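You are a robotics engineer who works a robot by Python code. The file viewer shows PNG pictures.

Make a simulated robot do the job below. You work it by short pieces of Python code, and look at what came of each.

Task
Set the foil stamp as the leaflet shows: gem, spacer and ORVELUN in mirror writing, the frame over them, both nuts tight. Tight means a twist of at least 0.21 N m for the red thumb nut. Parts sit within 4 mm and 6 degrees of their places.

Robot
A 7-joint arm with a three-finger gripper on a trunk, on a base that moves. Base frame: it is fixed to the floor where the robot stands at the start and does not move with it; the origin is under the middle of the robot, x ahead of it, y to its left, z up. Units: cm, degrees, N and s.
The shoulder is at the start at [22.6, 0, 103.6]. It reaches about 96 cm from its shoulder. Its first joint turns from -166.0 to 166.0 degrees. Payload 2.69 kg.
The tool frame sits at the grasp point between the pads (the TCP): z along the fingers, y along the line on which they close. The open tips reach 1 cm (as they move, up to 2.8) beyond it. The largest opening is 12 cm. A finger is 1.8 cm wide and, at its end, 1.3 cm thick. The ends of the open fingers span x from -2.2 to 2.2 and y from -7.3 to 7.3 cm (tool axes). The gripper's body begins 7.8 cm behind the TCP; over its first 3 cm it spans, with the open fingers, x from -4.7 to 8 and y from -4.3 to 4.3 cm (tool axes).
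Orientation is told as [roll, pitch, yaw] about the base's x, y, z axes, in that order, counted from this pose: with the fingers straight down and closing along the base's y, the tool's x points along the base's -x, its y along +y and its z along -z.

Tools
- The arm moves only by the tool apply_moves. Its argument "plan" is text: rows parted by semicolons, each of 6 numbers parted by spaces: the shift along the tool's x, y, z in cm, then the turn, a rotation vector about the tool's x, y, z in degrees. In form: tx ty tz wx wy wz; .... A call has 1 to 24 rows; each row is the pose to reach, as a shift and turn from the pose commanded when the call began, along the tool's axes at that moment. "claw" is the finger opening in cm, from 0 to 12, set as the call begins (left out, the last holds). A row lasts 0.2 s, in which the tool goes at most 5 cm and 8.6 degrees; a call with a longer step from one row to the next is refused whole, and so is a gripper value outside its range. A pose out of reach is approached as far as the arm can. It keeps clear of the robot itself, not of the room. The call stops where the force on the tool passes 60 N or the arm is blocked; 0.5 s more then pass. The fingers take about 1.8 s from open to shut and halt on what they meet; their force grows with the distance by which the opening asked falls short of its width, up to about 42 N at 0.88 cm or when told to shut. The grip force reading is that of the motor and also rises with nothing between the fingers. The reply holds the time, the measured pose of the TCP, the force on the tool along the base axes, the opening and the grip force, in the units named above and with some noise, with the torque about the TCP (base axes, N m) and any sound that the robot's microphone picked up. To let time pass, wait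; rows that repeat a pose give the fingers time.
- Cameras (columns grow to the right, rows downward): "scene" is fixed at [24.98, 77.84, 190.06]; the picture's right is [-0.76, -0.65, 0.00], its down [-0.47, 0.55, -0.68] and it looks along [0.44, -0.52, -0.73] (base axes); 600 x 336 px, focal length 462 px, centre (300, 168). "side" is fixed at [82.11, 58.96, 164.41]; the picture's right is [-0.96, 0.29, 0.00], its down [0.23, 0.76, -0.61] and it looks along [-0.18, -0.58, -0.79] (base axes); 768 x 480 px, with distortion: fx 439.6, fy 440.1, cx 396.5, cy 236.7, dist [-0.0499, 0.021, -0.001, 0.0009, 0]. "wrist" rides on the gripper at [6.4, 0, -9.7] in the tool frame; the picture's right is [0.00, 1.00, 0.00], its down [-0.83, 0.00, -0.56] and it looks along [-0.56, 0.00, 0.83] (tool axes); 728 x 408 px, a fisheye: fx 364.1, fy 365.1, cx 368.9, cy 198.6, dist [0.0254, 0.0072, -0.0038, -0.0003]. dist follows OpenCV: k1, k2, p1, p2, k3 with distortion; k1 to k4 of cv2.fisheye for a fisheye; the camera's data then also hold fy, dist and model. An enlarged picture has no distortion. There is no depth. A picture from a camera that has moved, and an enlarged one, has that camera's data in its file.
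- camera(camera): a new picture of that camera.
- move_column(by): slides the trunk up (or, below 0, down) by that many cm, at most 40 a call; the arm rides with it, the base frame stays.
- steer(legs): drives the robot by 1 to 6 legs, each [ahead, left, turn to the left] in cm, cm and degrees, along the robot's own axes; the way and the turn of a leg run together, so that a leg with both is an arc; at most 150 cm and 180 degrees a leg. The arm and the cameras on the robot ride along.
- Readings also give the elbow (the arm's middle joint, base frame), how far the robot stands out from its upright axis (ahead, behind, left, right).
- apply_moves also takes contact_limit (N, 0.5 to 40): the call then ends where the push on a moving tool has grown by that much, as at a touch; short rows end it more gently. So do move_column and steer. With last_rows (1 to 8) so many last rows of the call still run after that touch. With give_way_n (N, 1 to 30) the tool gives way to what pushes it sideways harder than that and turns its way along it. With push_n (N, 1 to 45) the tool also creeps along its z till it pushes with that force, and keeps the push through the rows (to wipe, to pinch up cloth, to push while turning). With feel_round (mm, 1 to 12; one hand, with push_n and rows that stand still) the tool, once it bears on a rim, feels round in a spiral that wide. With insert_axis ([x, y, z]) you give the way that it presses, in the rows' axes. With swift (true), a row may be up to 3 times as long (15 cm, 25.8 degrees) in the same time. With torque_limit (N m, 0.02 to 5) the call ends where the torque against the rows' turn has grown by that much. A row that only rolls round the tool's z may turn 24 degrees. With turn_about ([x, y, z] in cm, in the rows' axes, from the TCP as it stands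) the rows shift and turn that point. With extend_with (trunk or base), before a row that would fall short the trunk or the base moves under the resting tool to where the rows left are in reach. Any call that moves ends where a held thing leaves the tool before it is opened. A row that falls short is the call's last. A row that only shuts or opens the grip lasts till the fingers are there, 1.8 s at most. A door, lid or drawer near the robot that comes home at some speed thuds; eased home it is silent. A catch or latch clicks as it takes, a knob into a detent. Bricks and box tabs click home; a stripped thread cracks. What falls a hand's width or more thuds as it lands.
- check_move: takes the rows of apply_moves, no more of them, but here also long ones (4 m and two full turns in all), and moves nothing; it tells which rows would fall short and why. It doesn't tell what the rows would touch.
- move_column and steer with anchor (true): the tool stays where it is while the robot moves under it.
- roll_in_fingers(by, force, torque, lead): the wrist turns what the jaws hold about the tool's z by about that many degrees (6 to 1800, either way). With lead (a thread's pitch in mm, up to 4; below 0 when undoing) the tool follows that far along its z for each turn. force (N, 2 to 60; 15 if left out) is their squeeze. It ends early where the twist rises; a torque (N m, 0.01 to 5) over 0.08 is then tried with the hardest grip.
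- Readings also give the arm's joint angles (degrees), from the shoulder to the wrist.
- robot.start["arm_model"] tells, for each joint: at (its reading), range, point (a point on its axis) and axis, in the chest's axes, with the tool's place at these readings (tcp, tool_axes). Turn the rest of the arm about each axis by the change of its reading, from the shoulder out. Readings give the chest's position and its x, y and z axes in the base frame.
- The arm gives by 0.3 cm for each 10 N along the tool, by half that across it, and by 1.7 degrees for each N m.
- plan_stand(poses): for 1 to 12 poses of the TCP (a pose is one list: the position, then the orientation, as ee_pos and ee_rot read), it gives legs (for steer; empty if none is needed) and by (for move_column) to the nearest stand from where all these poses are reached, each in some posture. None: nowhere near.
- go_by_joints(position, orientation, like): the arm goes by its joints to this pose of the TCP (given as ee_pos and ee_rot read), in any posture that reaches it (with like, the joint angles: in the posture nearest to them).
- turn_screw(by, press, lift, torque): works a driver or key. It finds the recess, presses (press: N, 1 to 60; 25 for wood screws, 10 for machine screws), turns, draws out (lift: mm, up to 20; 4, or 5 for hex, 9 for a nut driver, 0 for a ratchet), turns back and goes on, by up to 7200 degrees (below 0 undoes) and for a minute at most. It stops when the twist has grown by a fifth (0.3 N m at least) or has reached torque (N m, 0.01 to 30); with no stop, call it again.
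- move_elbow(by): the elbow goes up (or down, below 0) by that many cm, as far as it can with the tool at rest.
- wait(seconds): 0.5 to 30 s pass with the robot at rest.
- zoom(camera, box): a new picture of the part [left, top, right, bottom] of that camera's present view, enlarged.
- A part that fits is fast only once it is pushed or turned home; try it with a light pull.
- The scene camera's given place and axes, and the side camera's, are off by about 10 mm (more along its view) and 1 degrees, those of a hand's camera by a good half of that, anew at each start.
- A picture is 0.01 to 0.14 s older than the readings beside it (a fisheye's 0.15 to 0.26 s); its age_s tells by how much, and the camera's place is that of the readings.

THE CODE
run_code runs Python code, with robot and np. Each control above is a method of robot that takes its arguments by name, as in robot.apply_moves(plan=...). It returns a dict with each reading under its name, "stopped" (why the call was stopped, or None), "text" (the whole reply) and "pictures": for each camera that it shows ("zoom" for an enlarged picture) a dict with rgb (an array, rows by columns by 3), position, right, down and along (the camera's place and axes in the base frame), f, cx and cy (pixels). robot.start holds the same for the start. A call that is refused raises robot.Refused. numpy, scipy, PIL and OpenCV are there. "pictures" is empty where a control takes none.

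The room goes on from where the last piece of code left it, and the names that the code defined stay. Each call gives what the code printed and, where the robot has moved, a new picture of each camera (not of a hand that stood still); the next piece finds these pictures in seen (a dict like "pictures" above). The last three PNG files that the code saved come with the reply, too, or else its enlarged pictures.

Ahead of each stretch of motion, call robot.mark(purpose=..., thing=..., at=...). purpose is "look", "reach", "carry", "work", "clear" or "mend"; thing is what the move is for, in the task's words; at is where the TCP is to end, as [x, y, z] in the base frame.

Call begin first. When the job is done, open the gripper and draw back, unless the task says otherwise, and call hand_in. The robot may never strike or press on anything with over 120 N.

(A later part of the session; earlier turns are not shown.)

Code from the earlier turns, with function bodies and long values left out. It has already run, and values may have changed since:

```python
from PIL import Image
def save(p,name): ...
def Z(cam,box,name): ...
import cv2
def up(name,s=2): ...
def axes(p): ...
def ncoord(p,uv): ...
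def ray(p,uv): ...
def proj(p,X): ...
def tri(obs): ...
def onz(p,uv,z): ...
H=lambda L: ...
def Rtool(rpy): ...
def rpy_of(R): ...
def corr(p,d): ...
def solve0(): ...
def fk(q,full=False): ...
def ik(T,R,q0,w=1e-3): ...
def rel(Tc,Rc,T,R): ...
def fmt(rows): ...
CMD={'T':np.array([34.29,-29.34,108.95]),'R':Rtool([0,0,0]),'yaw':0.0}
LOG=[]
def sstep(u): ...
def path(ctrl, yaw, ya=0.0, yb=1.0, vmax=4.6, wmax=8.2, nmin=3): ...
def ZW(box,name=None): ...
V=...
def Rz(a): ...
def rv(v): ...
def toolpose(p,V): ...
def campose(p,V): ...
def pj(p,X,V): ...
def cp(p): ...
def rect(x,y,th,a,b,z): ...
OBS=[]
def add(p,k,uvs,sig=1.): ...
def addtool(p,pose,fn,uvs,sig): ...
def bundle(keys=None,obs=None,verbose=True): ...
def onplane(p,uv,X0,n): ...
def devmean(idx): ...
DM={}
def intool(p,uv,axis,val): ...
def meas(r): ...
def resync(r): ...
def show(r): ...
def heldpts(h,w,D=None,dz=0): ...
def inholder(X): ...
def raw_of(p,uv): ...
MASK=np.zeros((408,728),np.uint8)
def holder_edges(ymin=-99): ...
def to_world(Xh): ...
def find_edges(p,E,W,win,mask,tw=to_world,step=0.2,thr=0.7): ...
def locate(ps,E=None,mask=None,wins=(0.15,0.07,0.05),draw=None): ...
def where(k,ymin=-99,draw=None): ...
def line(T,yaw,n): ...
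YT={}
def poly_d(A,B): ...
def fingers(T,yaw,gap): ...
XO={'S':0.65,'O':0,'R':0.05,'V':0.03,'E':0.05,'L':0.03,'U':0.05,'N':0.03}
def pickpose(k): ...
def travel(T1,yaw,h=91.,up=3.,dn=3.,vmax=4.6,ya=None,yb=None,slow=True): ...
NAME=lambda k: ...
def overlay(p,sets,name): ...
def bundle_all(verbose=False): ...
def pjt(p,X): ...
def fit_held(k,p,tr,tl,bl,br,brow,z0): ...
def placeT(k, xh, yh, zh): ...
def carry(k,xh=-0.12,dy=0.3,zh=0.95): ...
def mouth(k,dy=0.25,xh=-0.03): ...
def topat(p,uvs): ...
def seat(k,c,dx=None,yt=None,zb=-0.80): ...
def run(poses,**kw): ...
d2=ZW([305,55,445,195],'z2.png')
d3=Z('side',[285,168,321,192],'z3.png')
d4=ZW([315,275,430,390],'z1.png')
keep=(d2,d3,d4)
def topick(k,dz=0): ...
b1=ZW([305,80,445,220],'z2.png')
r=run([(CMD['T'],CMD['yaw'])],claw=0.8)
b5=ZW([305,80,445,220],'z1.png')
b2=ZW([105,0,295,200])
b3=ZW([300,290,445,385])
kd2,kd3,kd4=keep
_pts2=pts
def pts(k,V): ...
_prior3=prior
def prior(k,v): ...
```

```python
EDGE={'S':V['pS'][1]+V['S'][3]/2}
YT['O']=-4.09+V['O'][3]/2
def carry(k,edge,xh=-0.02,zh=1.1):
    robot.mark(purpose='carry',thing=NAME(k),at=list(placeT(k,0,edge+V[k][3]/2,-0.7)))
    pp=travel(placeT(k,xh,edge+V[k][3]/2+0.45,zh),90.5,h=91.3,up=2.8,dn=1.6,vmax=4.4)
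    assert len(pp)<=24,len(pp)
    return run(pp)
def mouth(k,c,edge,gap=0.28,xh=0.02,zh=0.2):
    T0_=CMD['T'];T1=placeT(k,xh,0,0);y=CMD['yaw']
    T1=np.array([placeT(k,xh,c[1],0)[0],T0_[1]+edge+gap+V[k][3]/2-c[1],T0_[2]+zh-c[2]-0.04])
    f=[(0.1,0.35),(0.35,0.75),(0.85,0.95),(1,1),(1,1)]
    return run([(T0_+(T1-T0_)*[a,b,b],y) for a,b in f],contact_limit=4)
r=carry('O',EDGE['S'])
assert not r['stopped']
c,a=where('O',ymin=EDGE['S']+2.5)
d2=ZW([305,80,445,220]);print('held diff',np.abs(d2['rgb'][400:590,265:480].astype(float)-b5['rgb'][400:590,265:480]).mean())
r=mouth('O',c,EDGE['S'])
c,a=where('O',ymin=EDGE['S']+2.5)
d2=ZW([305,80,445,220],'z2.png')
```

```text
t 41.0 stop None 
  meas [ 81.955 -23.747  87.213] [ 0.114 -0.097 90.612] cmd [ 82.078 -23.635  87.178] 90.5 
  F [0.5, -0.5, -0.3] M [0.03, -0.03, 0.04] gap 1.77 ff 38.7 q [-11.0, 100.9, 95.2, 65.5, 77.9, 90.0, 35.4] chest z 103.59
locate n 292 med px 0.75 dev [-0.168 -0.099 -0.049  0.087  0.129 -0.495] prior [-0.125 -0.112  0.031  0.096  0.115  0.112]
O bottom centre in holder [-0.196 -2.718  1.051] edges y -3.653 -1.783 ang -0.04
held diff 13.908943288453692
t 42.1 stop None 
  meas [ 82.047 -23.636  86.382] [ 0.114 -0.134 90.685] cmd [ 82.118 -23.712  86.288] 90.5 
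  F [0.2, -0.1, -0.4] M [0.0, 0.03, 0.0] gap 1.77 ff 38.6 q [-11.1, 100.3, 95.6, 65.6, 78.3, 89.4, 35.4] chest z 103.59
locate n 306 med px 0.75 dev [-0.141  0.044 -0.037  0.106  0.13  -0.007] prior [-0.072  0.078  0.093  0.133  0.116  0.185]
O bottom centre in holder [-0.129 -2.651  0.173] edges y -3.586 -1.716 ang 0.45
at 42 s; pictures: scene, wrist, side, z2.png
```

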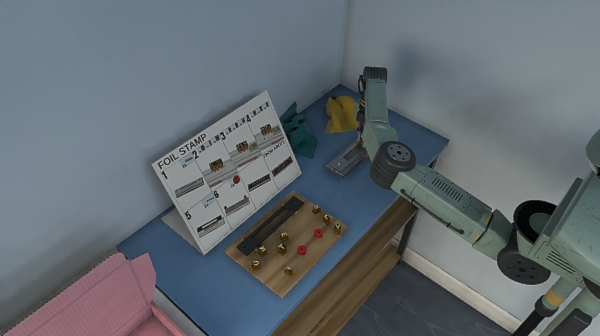

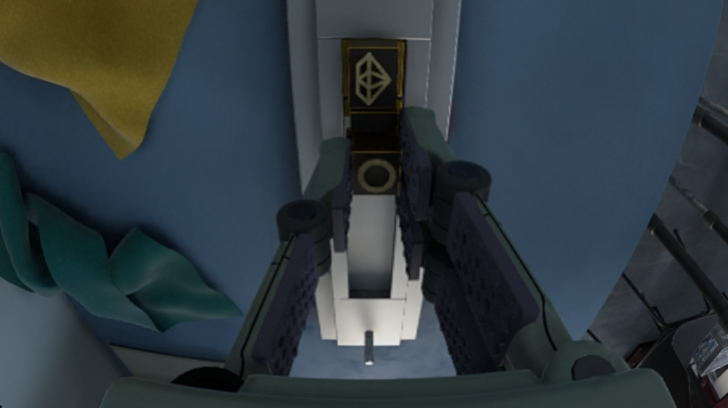

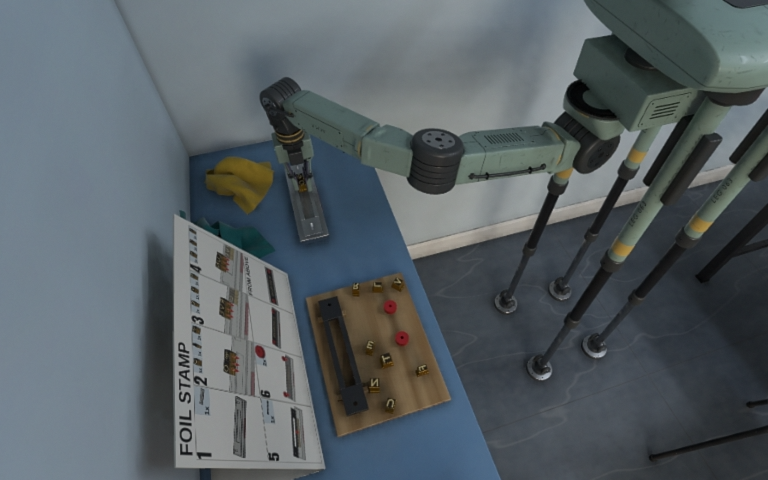

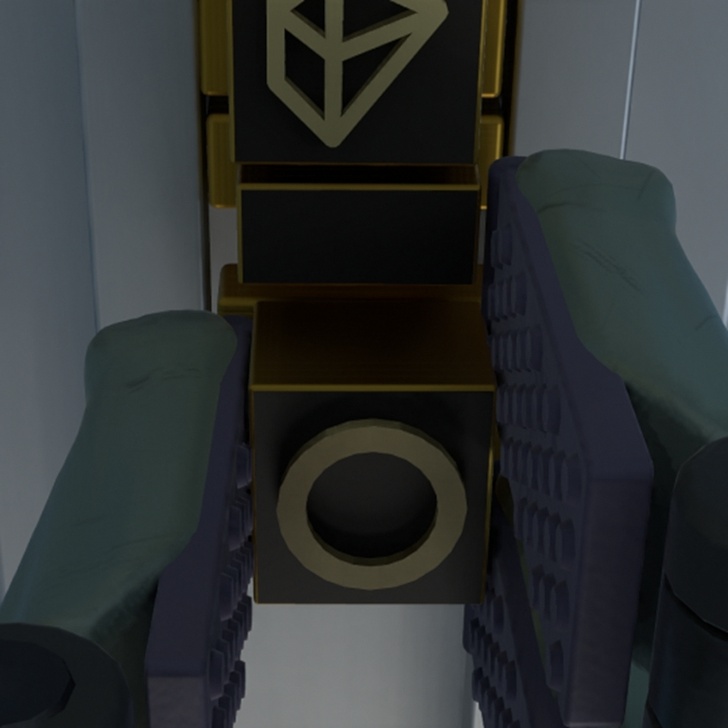

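```python
def centre(k,c,a,edge,gap=0.25,tol=0.028):
    for i in range(3):
        if abs(c[0])<=tol+0.015*(i==0): break
        T=CMD['T']+[-c[0]*0.85,0.7*(edge+gap+V[k][3]/2-c[1]),0.7*(0.13-c[2])]
        r=run([(T,CMD['yaw']-0.6*a)]*2)
        c,a=where(k,ymin=edge+2.5)
    return c,a
def lower(k,c,edge,zb=-0.62):
    T=CMD['T']+[-c[0]*0.85,0,0];dz=zb-c[2]
    r=run([(T+[0,0,dz*f],CMD['yaw']) for f in (0.1,0.3,0.55,0.8,1)],contact_limit=4)
    c,a=where(k,ymin=edge+2.5);return r,c,a
c,a=centre('O',c,a,EDGE['S'])
r,c,a=lower('O',c,EDGE['S'])
d2=ZW([305,80,445,220],'z2.png')
```

```text
t 42.6 stop None 
  meas [ 82.121 -23.888  86.362] [ 0.183 -0.085 90.07 ] cmd [ 82.228 -23.834  86.258] 90.23 
  F [0.0, 0.5, -0.7] M [0.04, 0.01, 0.0] gap 1.77 ff 38.5 q [-10.6, 100.2, 95.6, 64.9, 78.3, 89.5, 36.2] chest z 103.59
locate n 309 med px 0.80 dev [-0.206  0.03   0.015  0.178  0.196  0.211] prior [-0.103 -0.052  0.105  0.085  0.183 -0.162]
O bottom centre in holder [-0.089 -2.782  0.195] edges y -3.717 -1.847 ang 0.40
t 43.1 stop None 
  meas [ 82.14  -23.989  86.257] [ 0.274 -0.133 89.983] cmd [ 82.304 -23.864  86.212] 89.99 
  F [-1.7, 0.5, -0.3] M [-0.03, 0.08, 0.0] gap 1.77 ff 39.0 q [-10.4, 100.1, 95.7, 64.7, 78.3, 89.5, 36.3] chest z 103.59
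locate n 321 med px 0.73 dev [-0.195 -0.027 -0.013  0.221  0.279 -0.061] prior [-0.164 -0.122  0.042  0.133  0.274 -0.011]
O bottom centre in holder [-0.009 -2.867  0.121] edges y -3.802 -1.932 ang -0.11
t 44.5 stop stopped in row 4: the force on the tool changed by as much as was asked; the commanded pose now lies on the row's line, as far along as the tool got 
  meas [ 82.195 -23.929  85.896] [ 0.261 -0.067 90.   ] cmd [ 82.311 -23.864  85.896] 89.99 
  F [-2.0, -0.6, -0.4] M [-0.02, 0.1, -0.04] gap 1.77 ff 38.8 q [-10.5, 99.8, 95.8, 64.8, 78.5, 89.2, 36.3] chest z 103.59
locate n 326 med px 0.80 dev [-0.177 -0.037 -0.099  0.113  0.269 -0.115] prior [-0.119 -0.064 -0.002  0.067  0.261  0.006]
O bottom centre in holder [ 0.017 -2.884 -0.281] edges y -3.819 -1.949 ang -0.17
at 44 s; pictures: scene, wrist, side, z2.png
```

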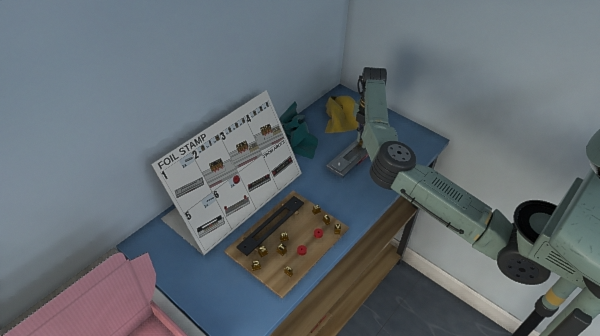

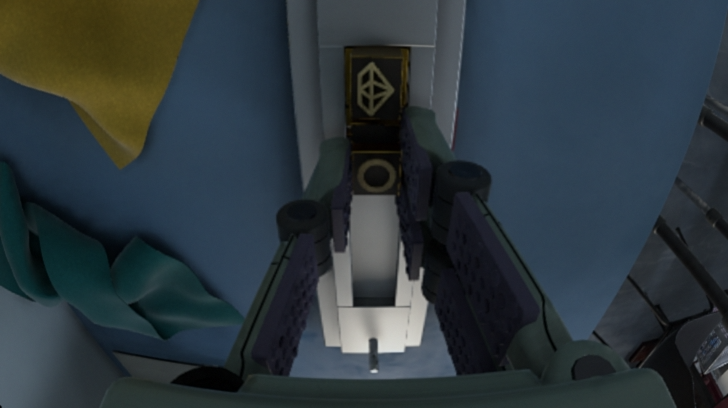

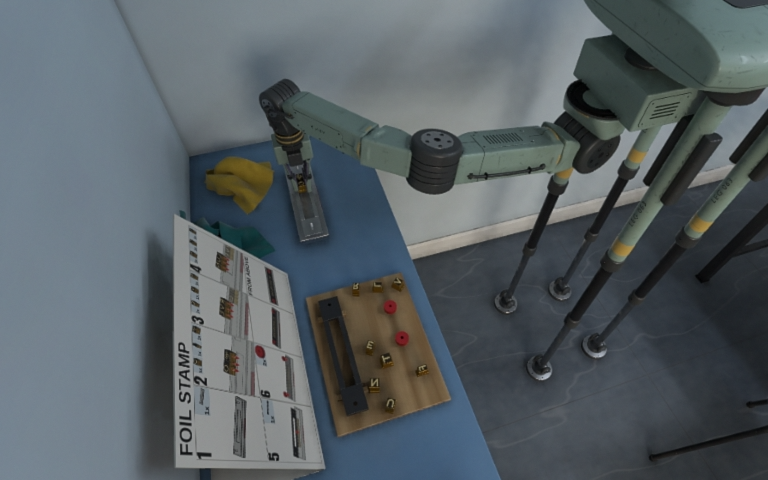

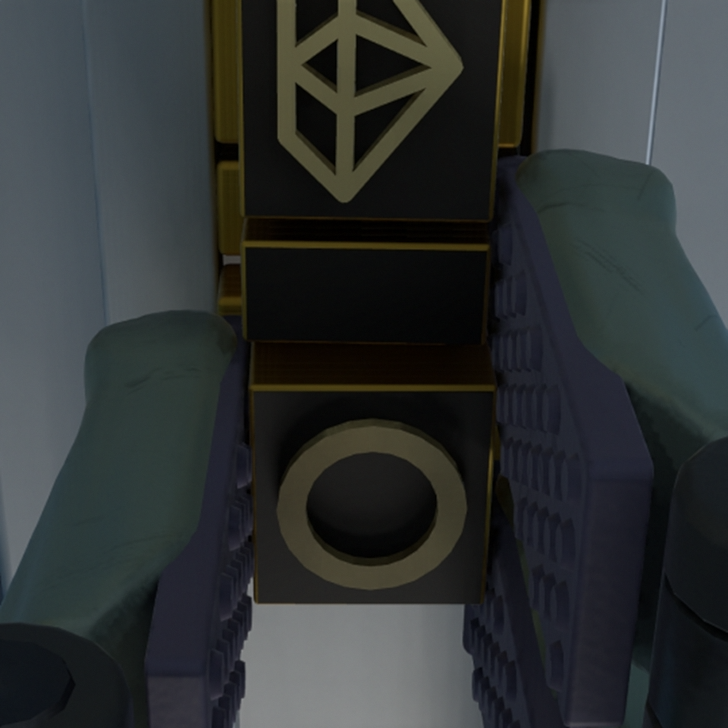

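```python
T=CMD['T'].copy();dy=YT['O']-c[1]
r=run([(T+[-0.1,0,0],90.1),(T+[-0.13,0.3*dy,-0.15],90.1),(T+[-0.13,0.7*dy,-0.3],90.1),(T+[-0.13,dy,-0.38],90.1),(T+[-0.13,dy,-0.40],90.1)],contact_limit=6)
c,a=where('O',ymin=EDGE['S']+2.5)
d2=ZW([305,80,445,220],'z2.png')
```

```text
t 45.6 stop None 
  meas [ 82.176 -24.129  85.602] [ 0.2   -0.168 90.029] cmd [ 82.181 -24.135  85.496] 90.1 
  F [-1.6, 0.7, 0.2] M [0.03, 0.05, -0.03] gap 1.77 ff 39.0 q [-10.2, 99.6, 96.0, 64.7, 78.7, 89.0, 36.1] chest z 103.6
locate n 326 med px 0.84 dev [-0.076  0.052  0.035  0.19   0.211 -0.161] prior [-0.007  0.006  0.105  0.168  0.2   -0.071]
O bottom centre in holder [-0.008 -3.061 -0.548] edges y -3.996 -2.126 ang -0.11
at 46 s; pictures: scene, wrist, side, z2.png
```

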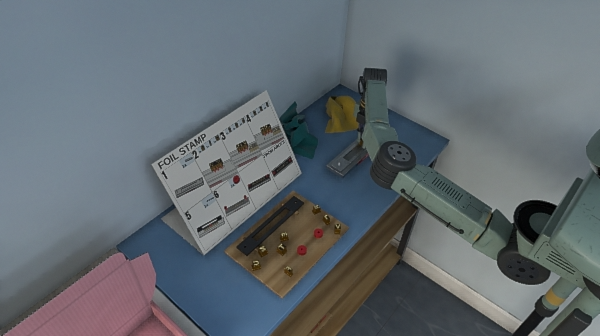

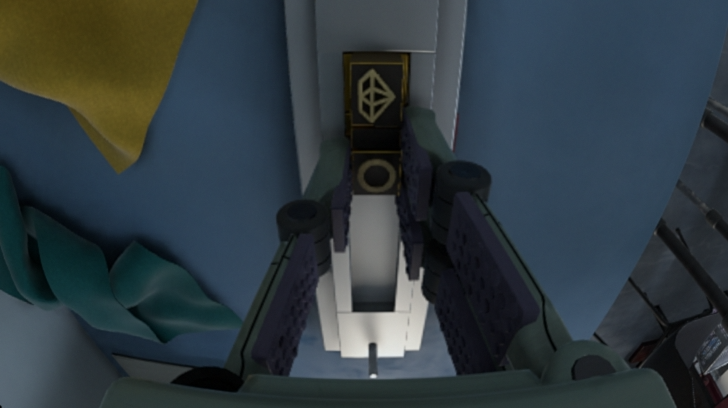

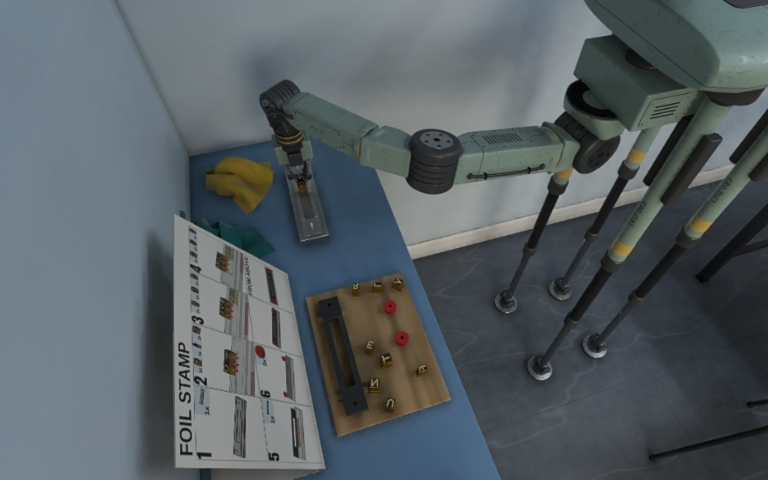

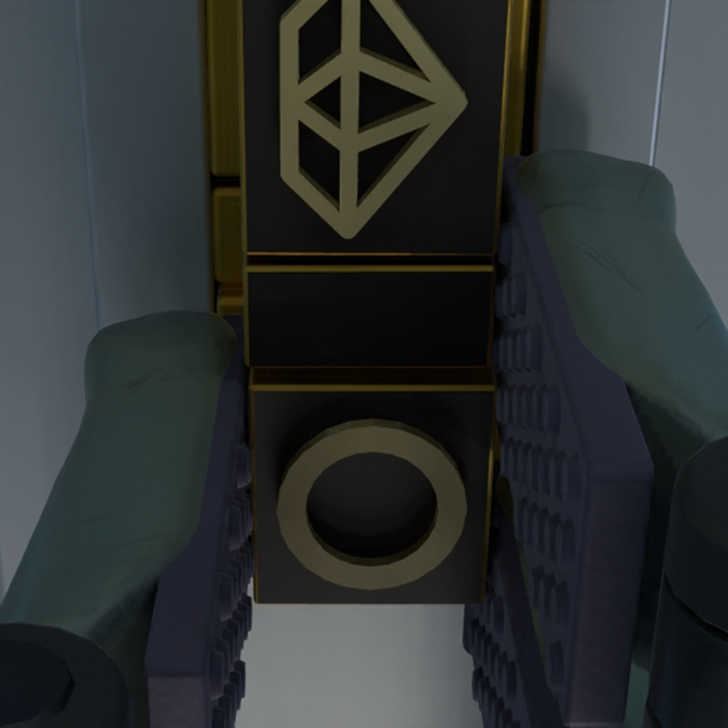

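```python
T=CMD['T'].copy()
r=run([(T+[-0.05,-0.07,-0.1],90.1),(T+[-0.06,-0.10,-0.18],90.1)])
def release(k):
    robot.mark(purpose='clear',thing=NAME(k),at=list(CMD['T']))
    return run([(CMD['T'],CMD['yaw'])],claw=3.0)
r=release('O')
MASKO=MASK.copy()
for poly in ([(298,133),(342,133),(342,254),(310,282),(285,378),(205,378),(250,205),(285,193)],[(410,103),(458,103),(475,156),(516,163),(570,345),(570,380),(460,380),(440,300),(418,282),(408,230)]): cv2.fillPoly(MASKO,[np.array(poly,np.int32)],1)
def after(k,ymin):
    n1=ZW([285,0,465,140]);n2=ZW([310,200,435,380]);locate([n1,n2],E=holder_edges(ymin),mask=MASKO)
    return ZW([280,25,470,215],'z2.png')
def topat(p,uvs): return inholder([onz(cp(p),u,V['hold'][3]+V['Hh'][0]) for u in uvs])
def rowscan(p,y0,y1,name='z3.png'):
    # rectified top view of the row at the height of the type faces, with a scale in holder y
    ys=np.arange(y0,y1,0.01);xs=np.arange(1.6,-1.6,-0.01)
    G=np.array([[x,y,V['Hh'][0]] for x in xs for y in ys[::-1]]);u=pj(p,to_world(G),V).reshape(len(xs),len(ys),2).astype(np.float32)-.5
    im=cv2.remap(p['rgb'],u[...,0],u[...,1],cv2.INTER_CUBIC);im=np.clip(im*1.7,0,255).astype(np.uint8)
    band=im[85:235].astype(float);gold=np.percentile(band[...,0]-band[...,2],15,axis=0)
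    from scipy.signal import find_peaks
    pk,_=find_peaks(gold,prominence=10);print('gold lines at y',ys[::-1][pk][::-1].round(2))
    for y in np.arange(np.ceil(y0*2)/2,y1,0.5):
        c_=int(round((ys[-1]-y)/0.01));cv2.line(im,(c_,0),(c_,25),(255,0,0),1);cv2.putText(im,'%.1f'%y,(c_-16,38),0,0.4,(255,255,0))
    Image.fromarray(im).save(name)
d2=after('O',-1.5);rowscan(d2,-7.5,-1.5)
```

```text
t 46.3 stop None 
  meas [ 82.142 -24.176  85.415] [ 0.098 -0.107 90.049] cmd [ 82.121 -24.235  85.316] 90.1 
  F [-1.2, -0.3, 0.5] M [-0.02, 0.0, -0.04] gap 1.77 ff 38.7 q [-10.3, 99.5, 96.1, 65.0, 78.8, 88.7, 35.9] chest z 103.6
t 47.0 stop None 
  meas [ 82.122 -24.163  85.416] [-0.015 -0.113 90.051] cmd [ 82.121 -24.235  85.316] 90.1 
  F [-2.1, 1.1, 2.3] M [-0.01, -0.04, -0.01] gap 3.0 ff 0.0 q [-10.4, 99.5, 96.1, 65.2, 78.9, 88.6, 35.8] chest z 103.6
    mean force : [-0.69, 0.0, 1.9]
locate n 314 med px 0.94 dev [-0.058  0.081 -0.005  0.036 -0.004 -0.136] prior [-0.     0.075  0.095  0.113 -0.015 -0.049]
gold lines at y [-7.19 -4.93 -4.11]
at 47 s; pictures: scene, wrist, side, z2.png, z3.png
```

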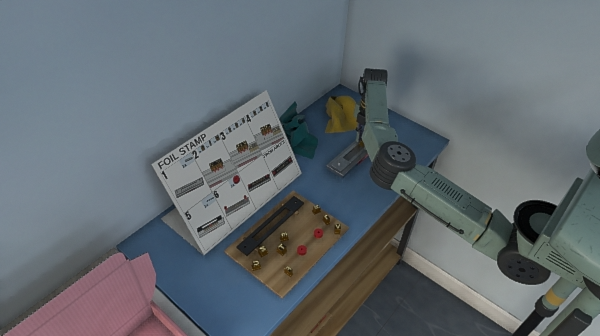

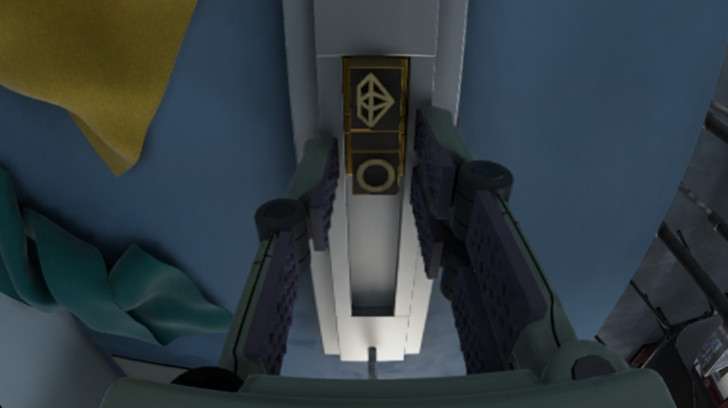

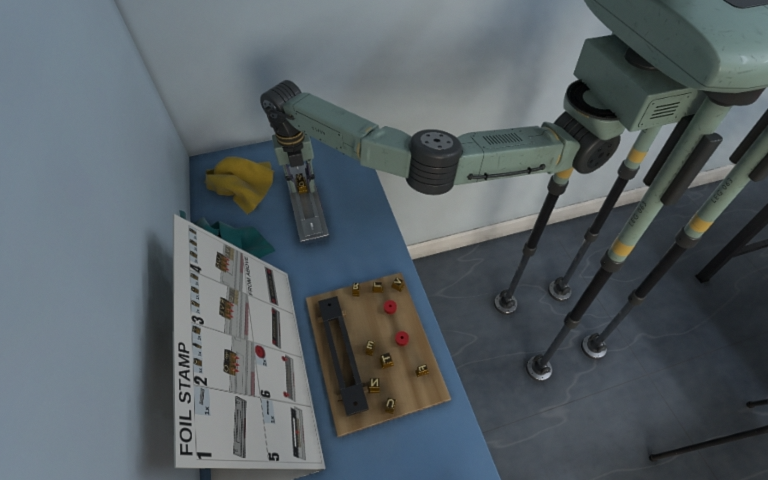

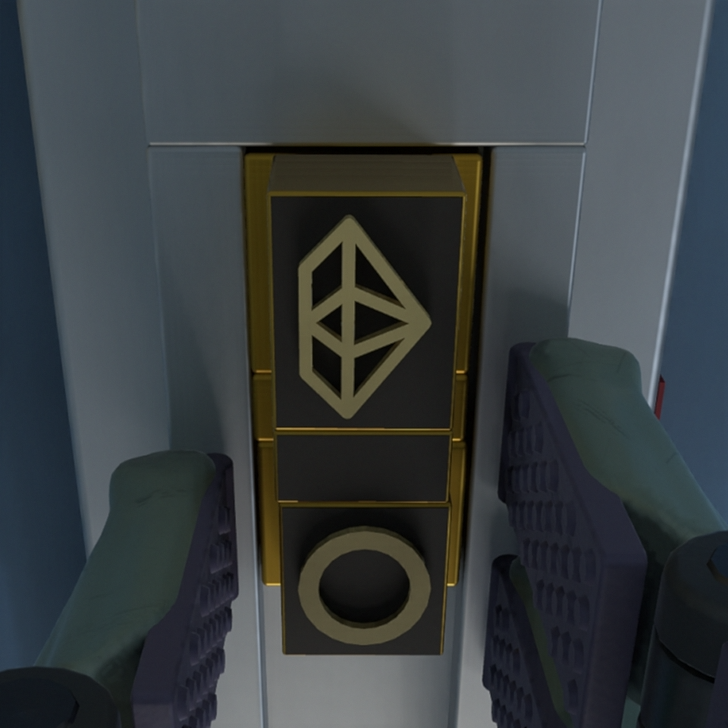

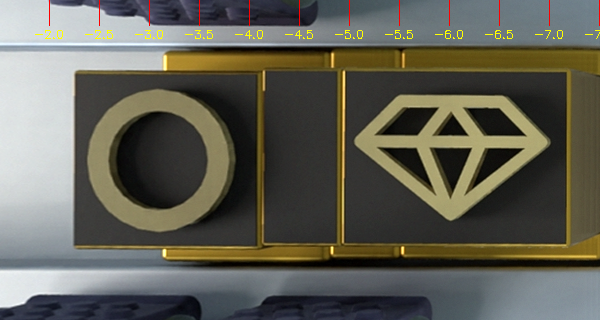

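```python
EDGE['O']=-2.24
for k in 'RVELUN': XO[k]=0.0
r=topick('R',0.13)
b1=ZW([305,80,445,220],'z1.png');V['dev%d'%b1['idx']]=devmean(b1['idx']);print(pj(b1,pts('R',V),V))
```

```text
t 50.1 stop None 
  meas [76.086  8.558 84.631] [ -0.053   0.156 161.796] cmd [76.022  8.57  84.584] 161.89 
  F [-0.5, 0.5, 0.1] M [-0.01, 0.0, -0.04] gap 3.03 ff 0.2 q [-55.8, 104.9, 97.4, 94.0, 75.6, 81.7, -18.0] chest z 103.59
[[259.161 571.507]
 [255.309 406.875]
 [492.26  407.1  ]
 [482.677 571.643]]
at 50 s; pictures: scene, wrist, side, z1.png
```

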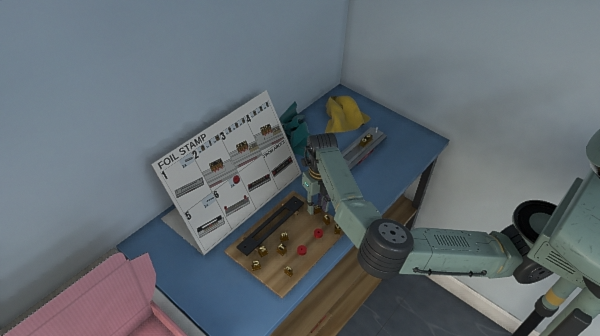

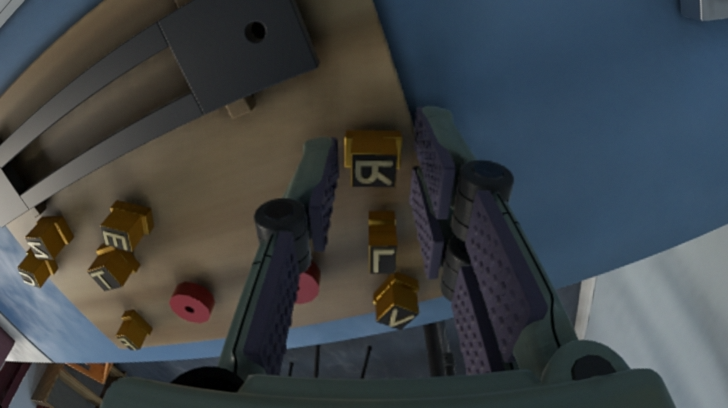

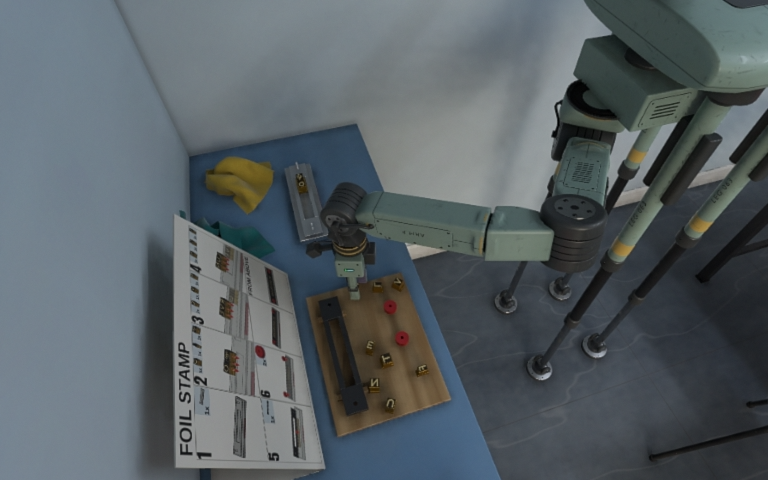

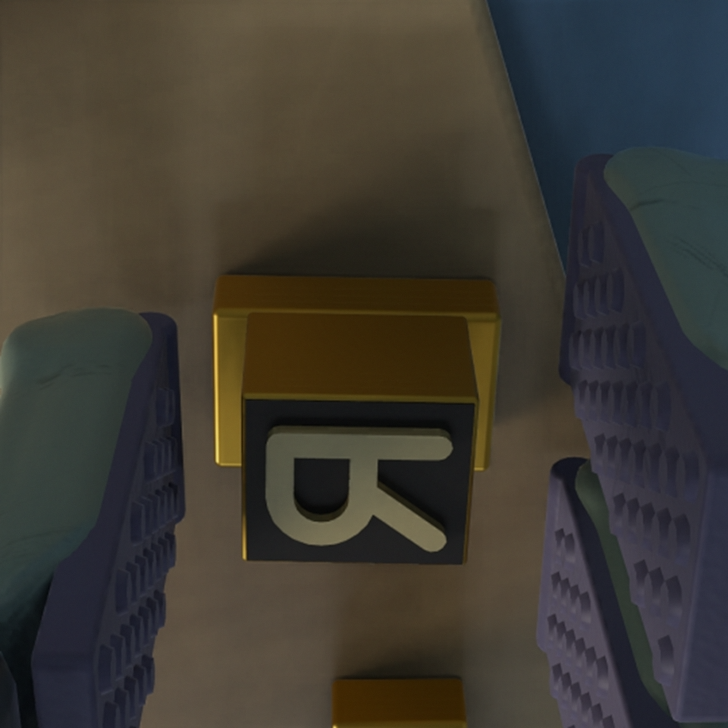

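```python
T=CMD['T']+[0,0,-0.2]+CMD['R'][:,1]*(-0.08)
r=run([(T,CMD['yaw']-0.4)])
r=run([(CMD['T'],CMD['yaw'])],claw=0.8)
b5=ZW([305,80,445,220],'z1.png')
```

```text
t 50.6 stop None 
  meas [76.136  8.728 84.387] [ -0.085   0.126 161.31 ] cmd [76.047  8.646 84.384] 161.49 
  F [-0.2, 0.1, 0.0] M [-0.03, -0.02, 0.02] gap 3.03 ff 0.1 q [-55.8, 104.7, 97.6, 93.8, 75.8, 81.6, -17.3] chest z 103.59
t 51.6 stop None 
  meas [76.145  8.664 84.387] [ -0.085   0.126 161.21 ] cmd [76.047  8.646 84.384] 161.49 
  F [0.3, -0.3, -0.4] M [0.02, -0.01, -0.01] gap 1.82 ff 36.3 q [-55.7, 104.7, 97.6, 93.8, 75.8, 81.6, -17.3] chest z 103.59
    mean force : [0.09, -0.1, -0.16]
at 52 s; pictures: scene, wrist, side, z1.png
```

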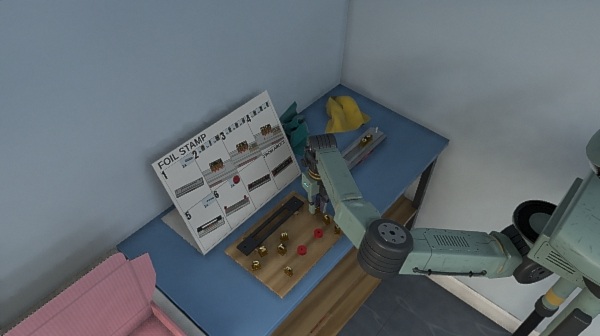

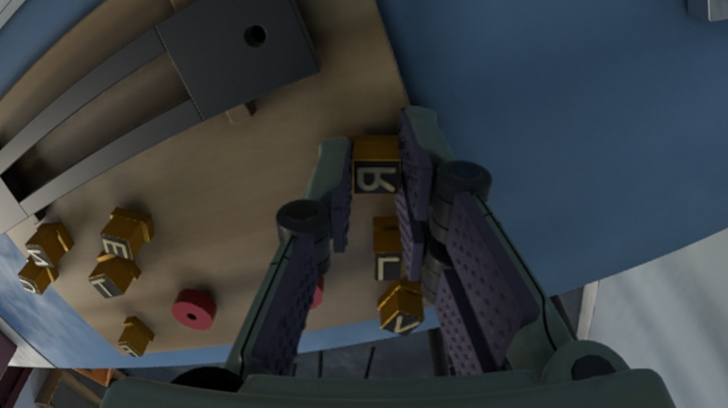

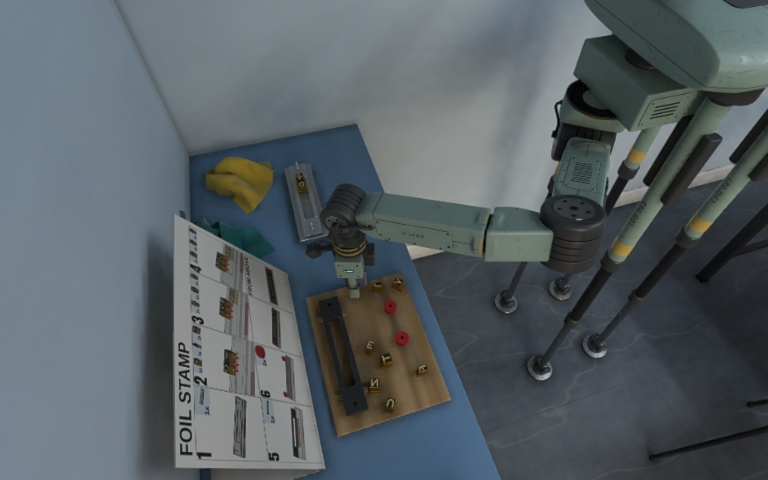

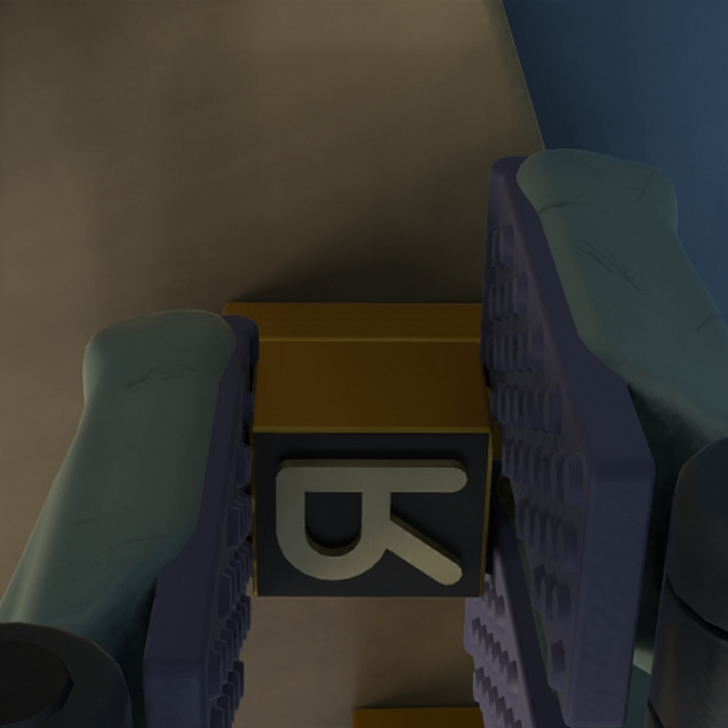

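```python
fit_held('R',b5,(493,431),(251,430),(255,596),(484,598),303,meas(r)[0][2]-V['ztop'][0])
def carry(k,edge,xh=0.03,zh=1.1,gap=0.4):
    robot.mark(purpose='carry',thing=NAME(k),at=list(placeT(k,0,edge+V[k][3]/2,-0.7)))
    pp=travel(placeT(k,xh,edge+V[k][3]/2+gap,zh),90.3+V['h'+k][5],h=91.3,up=2.8,dn=1.6,vmax=4.4)
    assert len(pp)<=24,len(pp)
    return run(pp)
def mouth(k,c,a,edge,gap=0.22,xh=0.09,zh=0.17):
    T0_=CMD['T'];y=CMD['yaw']
    T1=np.array([placeT(k,xh,c[1],0)[0],T0_[1]+edge+gap+V[k][3]/2-c[1],T0_[2]+zh-c[2]-0.04])
    f=[(0.1,0.35),(0.35,0.75),(0.85,0.95),(1,1),(1,1)]
    return run([(T0_+(T1-T0_)*[p,q,q],y-0.5*a*q) for p,q in f],contact_limit=5)
def tomouth(k,edge):
    r=carry(k,edge);assert not r['stopped']
    c,a=where(k,ymin=edge+2.5)
    r=mouth(k,c,a,edge)
    c,a=where(k,ymin=edge+2.5);return r,c,a
r,c,a=tomouth('R',EDGE['O'])
d2=ZW([305,80,445,220],'z2.png')
```

```text
held R [-0.11  -0.011  1.502 -0.074 -0.432  0.045  1.457] res [-0.2 -0.1  0.6  0.1  0.4  0.4 -0.9 -0.5 -0.  -0.9]
t 54.6 stop None 
  meas [ 82.092 -22.302  87.215] [ 0.056 -0.141 90.183] cmd [ 82.119 -22.288  87.214] 90.35 
  F [0.2, 0.7, 0.0] M [0.01, 0.0, 0.01] gap 1.82 ff 36.2 q [-12.9, 100.9, 94.9, 66.8, 78.1, 90.0, 36.4] chest z 103.59
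locate n 255 med px 0.64 dev [ 0.002  0.056 -0.033  0.208  0.062 -0.286] prior [-0.025 -0.016 -0.002  0.141  0.057 -0.162]
R bottom centre in holder [ 0.028 -1.042  1.067] edges y -1.770 -0.313 ang -0.18
t 55.9 stop stopped in row 4: the force on the tool changed by as much as was asked; the commanded pose now lies on the row's line, as far along as the tool got 
  meas [ 82.134 -22.344  86.669] [ 0.1   -0.122 90.335] cmd [ 82.1   -22.429  86.686] 90.43 
  F [-0.5, -0.6, 0.6] M [0.04, -0.01, 0.01] gap 1.82 ff 36.1 q [-12.8, 100.5, 95.2, 66.7, 78.3, 89.6, 36.3] chest z 103.59
locate n 270 med px 0.57 dev [-0.037  0.002 -0.132  0.1    0.114 -0.302] prior [ 0.039  0.085 -0.018  0.121  0.101 -0.098]
R bottom centre in holder [-0.033 -1.243  0.44 ] edges y -1.972 -0.515 ang -0.10
at 56 s; pictures: scene, wrist, side, z2.png
```

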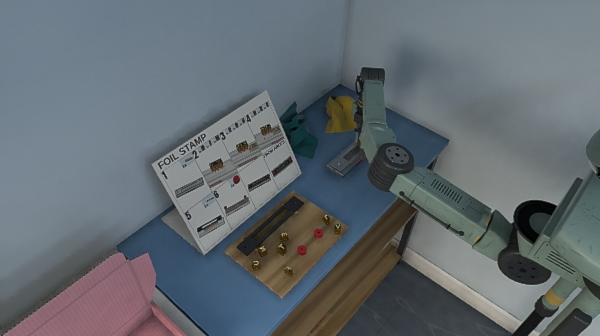

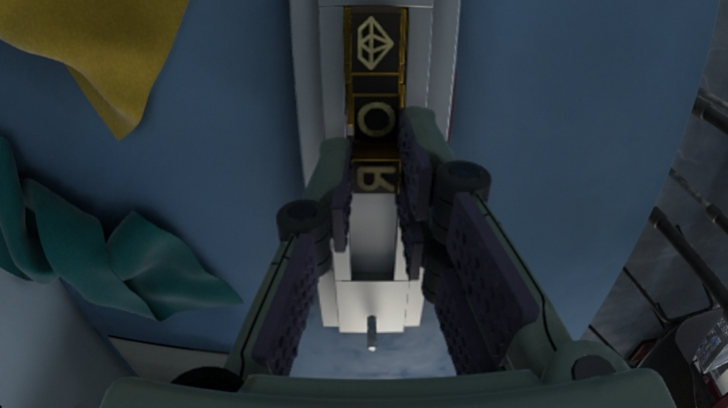

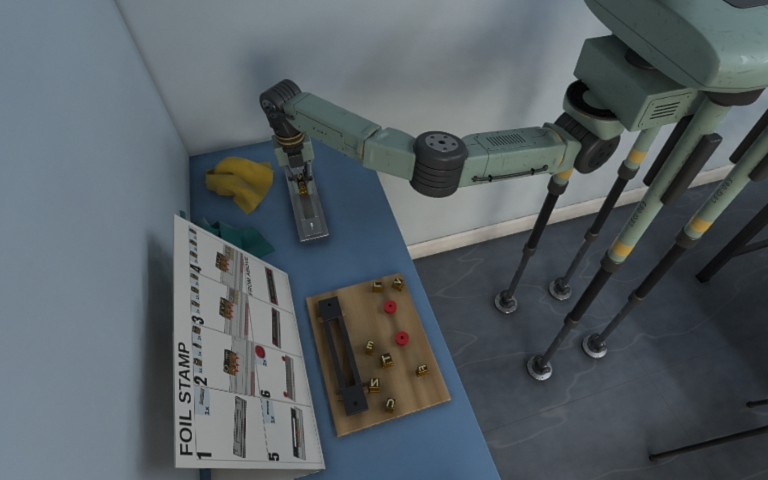

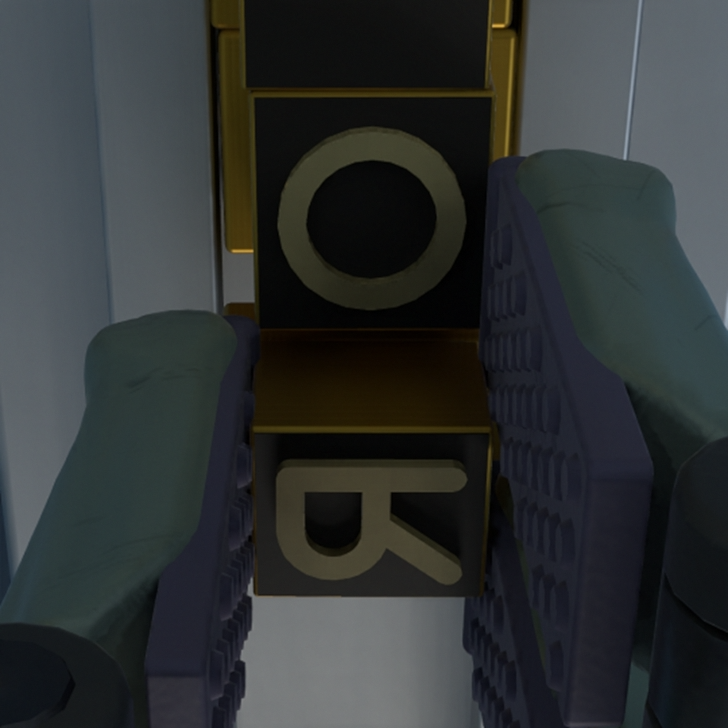

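```python
T=CMD['T'].copy();y=CMD['yaw']
r=run([(T+[-0.13,0,0.0],y),(T+[-0.16,-0.02,-0.15],y),(T+[-0.10,-0.04,-0.3],y),(T+[0.05,-0.05,-0.32],y),(T+[0.08,-0.05,-0.32],y)],contact_limit=5)
c,a=where('R',ymin=EDGE['O']+2.5)
d2=ZW([305,80,445,220],'z2.png')
```

```text
t 57.2 stop stopped in row 4: the force on the tool changed by as much as was asked; the commanded pose now lies on the row's line, as far along as the tool got 
  meas [ 82.081 -22.387  86.68 ] [-0.26  -0.113 90.446] cmd [ 82.035 -22.472  86.381] 90.43 
  F [0.5, -0.2, 0.2] M [-0.03, 0.01, -0.01] gap 1.82 ff 36.2 q [-13.0, 100.6, 95.2, 67.3, 78.5, 89.3, 35.8] chest z 103.59
locate n 269 med px 0.59 dev [-0.01   0.003  0.168  0.093 -0.248 -0.153] prior [ 0.049  0.083  0.298  0.115 -0.259  0.012]
R bottom centre in holder [-0.048 -1.286  0.435] edges y -2.014 -0.557 ang 0.04
at 57 s; pictures: scene, wrist, side, z2.png
```

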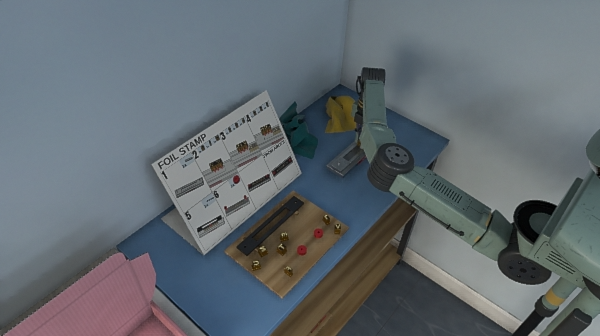

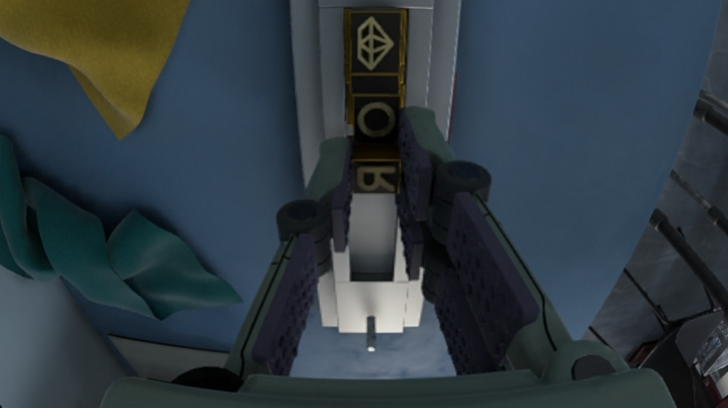

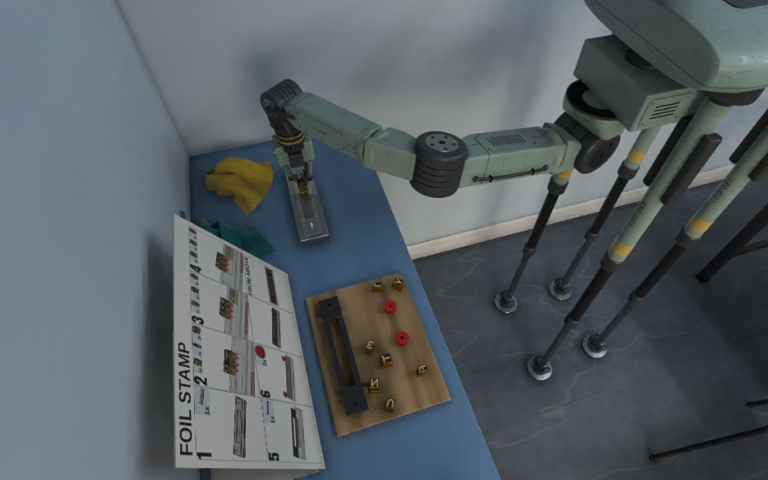

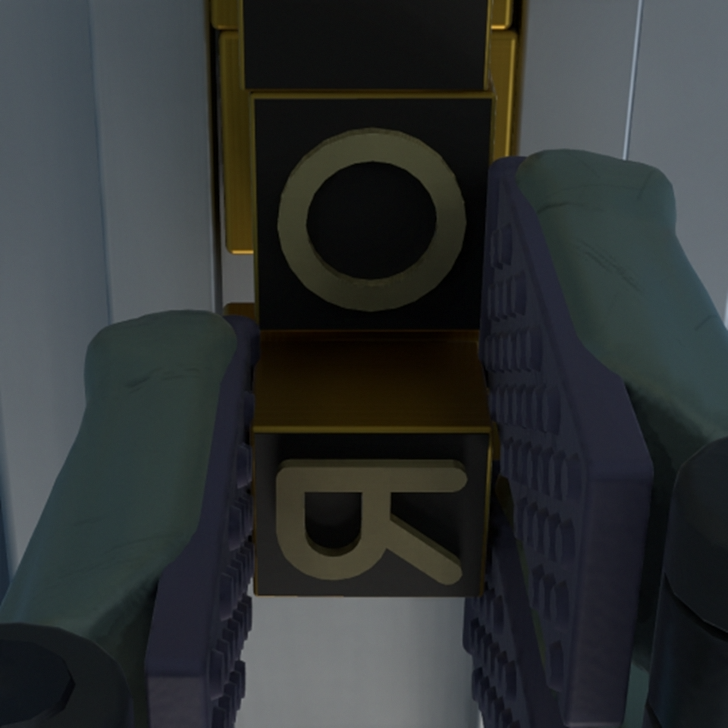

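```python
def run(poses,**kw):
    import re
    rows=[rel(CMD['T'],CMD['R'],T,Rtool([0,0,y])) for T,y in poses];Ts=CMD['T'].copy();ys=CMD['yaw'];m0=meas(LOG[-1][2])[0]
    r=robot.apply_moves(plan=fmt(rows),**kw)
    if r['stopped'] and "row's line" in r['stopped']:
        i=int(re.search(r'row (\d+)',r['stopped']).group(1));P=[(Ts,ys)]+list(poses[:i]);m=meas(r)[0]-0.5*(m0-Ts);best=None
        for (A,ya),(B,yb) in zip(P[:-1],P[1:]):
            d=B-A;t=np.clip((m-A)@d/max(d@d,1e-9),0,1);Q=A+t*d
            if best is None or np.linalg.norm(Q-m)<best[0]: best=(np.linalg.norm(Q-m),Q,ya+t*(yb-ya))
        CMD['T']=best[1];CMD['yaw']=best[2];CMD['R']=Rtool([0,0,CMD['yaw']])
    elif r['stopped']: resync(r)
    else: CMD['T']=np.array(poses[-1][0],float);CMD['yaw']=poses[-1][1]; CMD['R']=Rtool([0,0,CMD['yaw']])
    LOG.append((CMD['T'].copy(),CMD['yaw'],{k:v for k,v in r.items() if k!='pictures'}))
    show(r); return r
CMD['T']=np.array([82.07,-22.43,86.68])
T=CMD['T'].copy();y=CMD['yaw']
r=run([(T+[-0.05,0.05,0.25],y),(T+[-0.25,0.2,0.22],y),(T+[-0.3,0.24,0.0],y),(T+[-0.28,0.24,-0.27],y),(T+[-0.25,0.24,-0.31],y)],contact_limit=5)
c,a=where('R',ymin=EDGE['O']+2.5)
d2=ZW([305,80,445,220],'z2.png')
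```

```text
t 58.4 stop None 
  meas [ 81.724 -22.208  86.333] [-0.154 -0.084 90.37 ] cmd [ 81.82 -22.19  86.37] 90.43 
  F [-0.6, 0.3, -1.5] M [-0.02, 0.03, -0.02] gap 1.82 ff 36.0 q [-13.7, 100.4, 95.2, 68.6, 78.6, 89.0, 35.3] chest z 103.59
locate n 256 med px 0.59 dev [-0.143 -0.061 -0.002  0.152 -0.137 -0.157] prior [-0.091 -0.019 -0.038  0.085 -0.154 -0.063]
R bottom centre in holder [-0.403 -1.063  0.254] edges y -1.791 -0.334 ang 0.04
at 58 s; pictures: scene, wrist, side, z2.png
```

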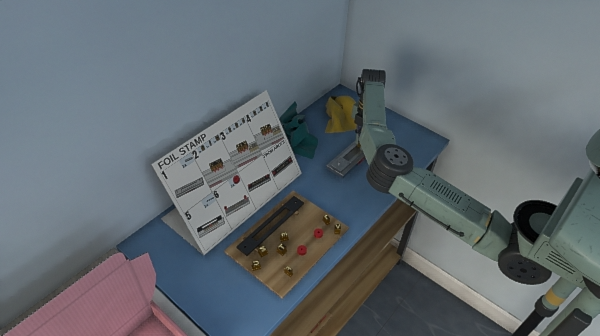

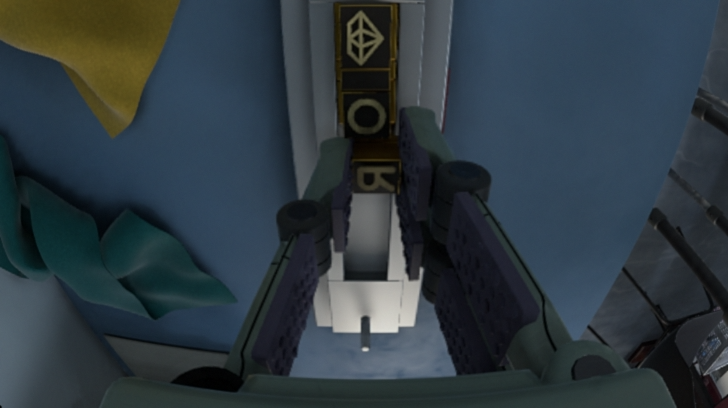

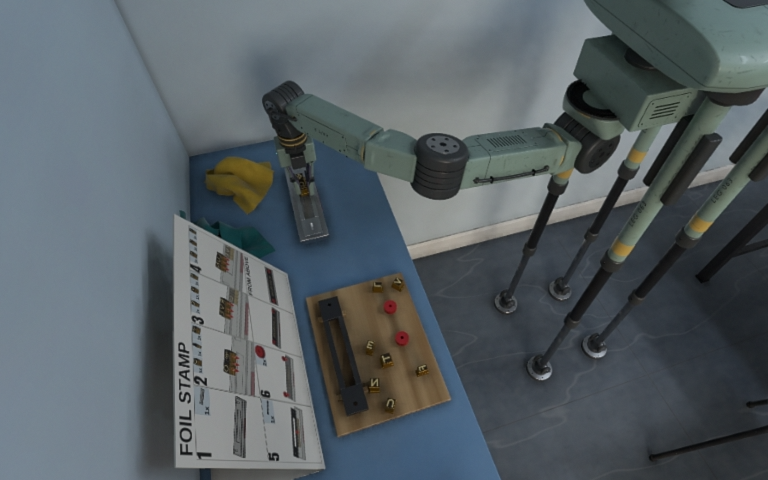

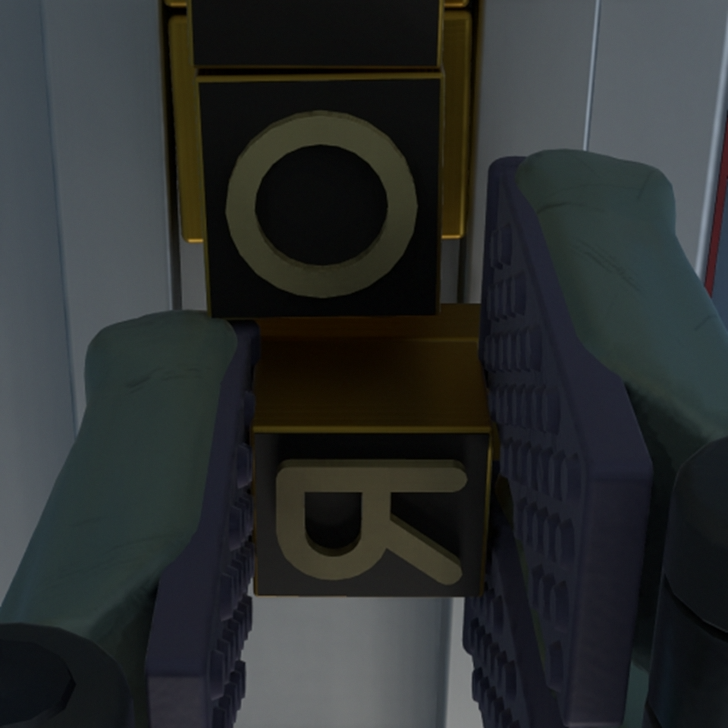

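```python
def over(k,c,edge,dy=0,bias=0.0):
    T=CMD['T'].copy();y=CMD['yaw'];d=np.array([-c[0]+bias,dy,0.12-c[2]])
    r=run([(T+d*f,y) for f in (0.5,0.9,1)],contact_limit=5)
    return where(k,ymin=edge+2.5)
def lower(k,c,edge,zb=-0.72,dy=0,dx=None):
    T=CMD['T']+[-c[0]*0.85 if dx is None else dx,0,0];dz=zb-c[2]
    r=run([(T+[bx,dy*g,dz*f],CMD['yaw']) for f,g,bx in ((0.08,0,0),(0.25,0,0),(0.5,0.1,-0.02),(0.75,0.5,-0.05),(0.92,0.9,-0.06),(1,1,-0.06))],contact_limit=7)
    c,a=where(k,ymin=edge+2.5);return r,c,a
c,a=over('R',c,EDGE['O'])
if -0.07<c[0]<0.04:
    r,c,a=lower('R',c,EDGE['O'],dy=-0.12)
d2=ZW([305,80,445,220],'z2.png')
```

```text
t 59.7 stop None 
  meas [ 82.157 -22.198  86.285] [-0.059 -0.004 90.26 ] cmd [ 82.223 -22.19   86.236] 90.43 
  F [-2.8, -0.6, -0.1] M [-0.06, 0.04, -0.03] gap 1.82 ff 36.2 q [-13.2, 100.2, 95.3, 67.2, 78.6, 89.1, 36.3] chest z 103.6
locate n 273 med px 0.68 dev [-0.1   -0.039 -0.057  0.046 -0.054 -0.236] prior [-0.06  -0.005  0.047  0.004 -0.059 -0.174]
R bottom centre in holder [ 0.037 -1.049  0.065] edges y -1.778 -0.320 ang -0.04
t 61.0 stop None 
  meas [ 82.11  -22.425  85.59 ] [ 0.037 -0.131 90.322] cmd [ 82.131 -22.31   85.451] 90.43 
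  F [-1.9, 1.6, 0.6] M [0.0, 0.1, -0.04] gap 1.82 ff 35.5 q [-12.9, 99.7, 95.7, 67.2, 78.9, 88.7, 36.0] chest z 103.6
locate n 276 med px 0.71 dev [-0.049 -0.067  0.111  0.193  0.049 -0.234] prior [-0.018 -0.11   0.135  0.131  0.038 -0.111]
R bottom centre in holder [-0.011 -1.187 -0.552] edges y -1.916 -0.459 ang -0.04
at 61 s; pictures: scene, wrist, side, z2.png
```

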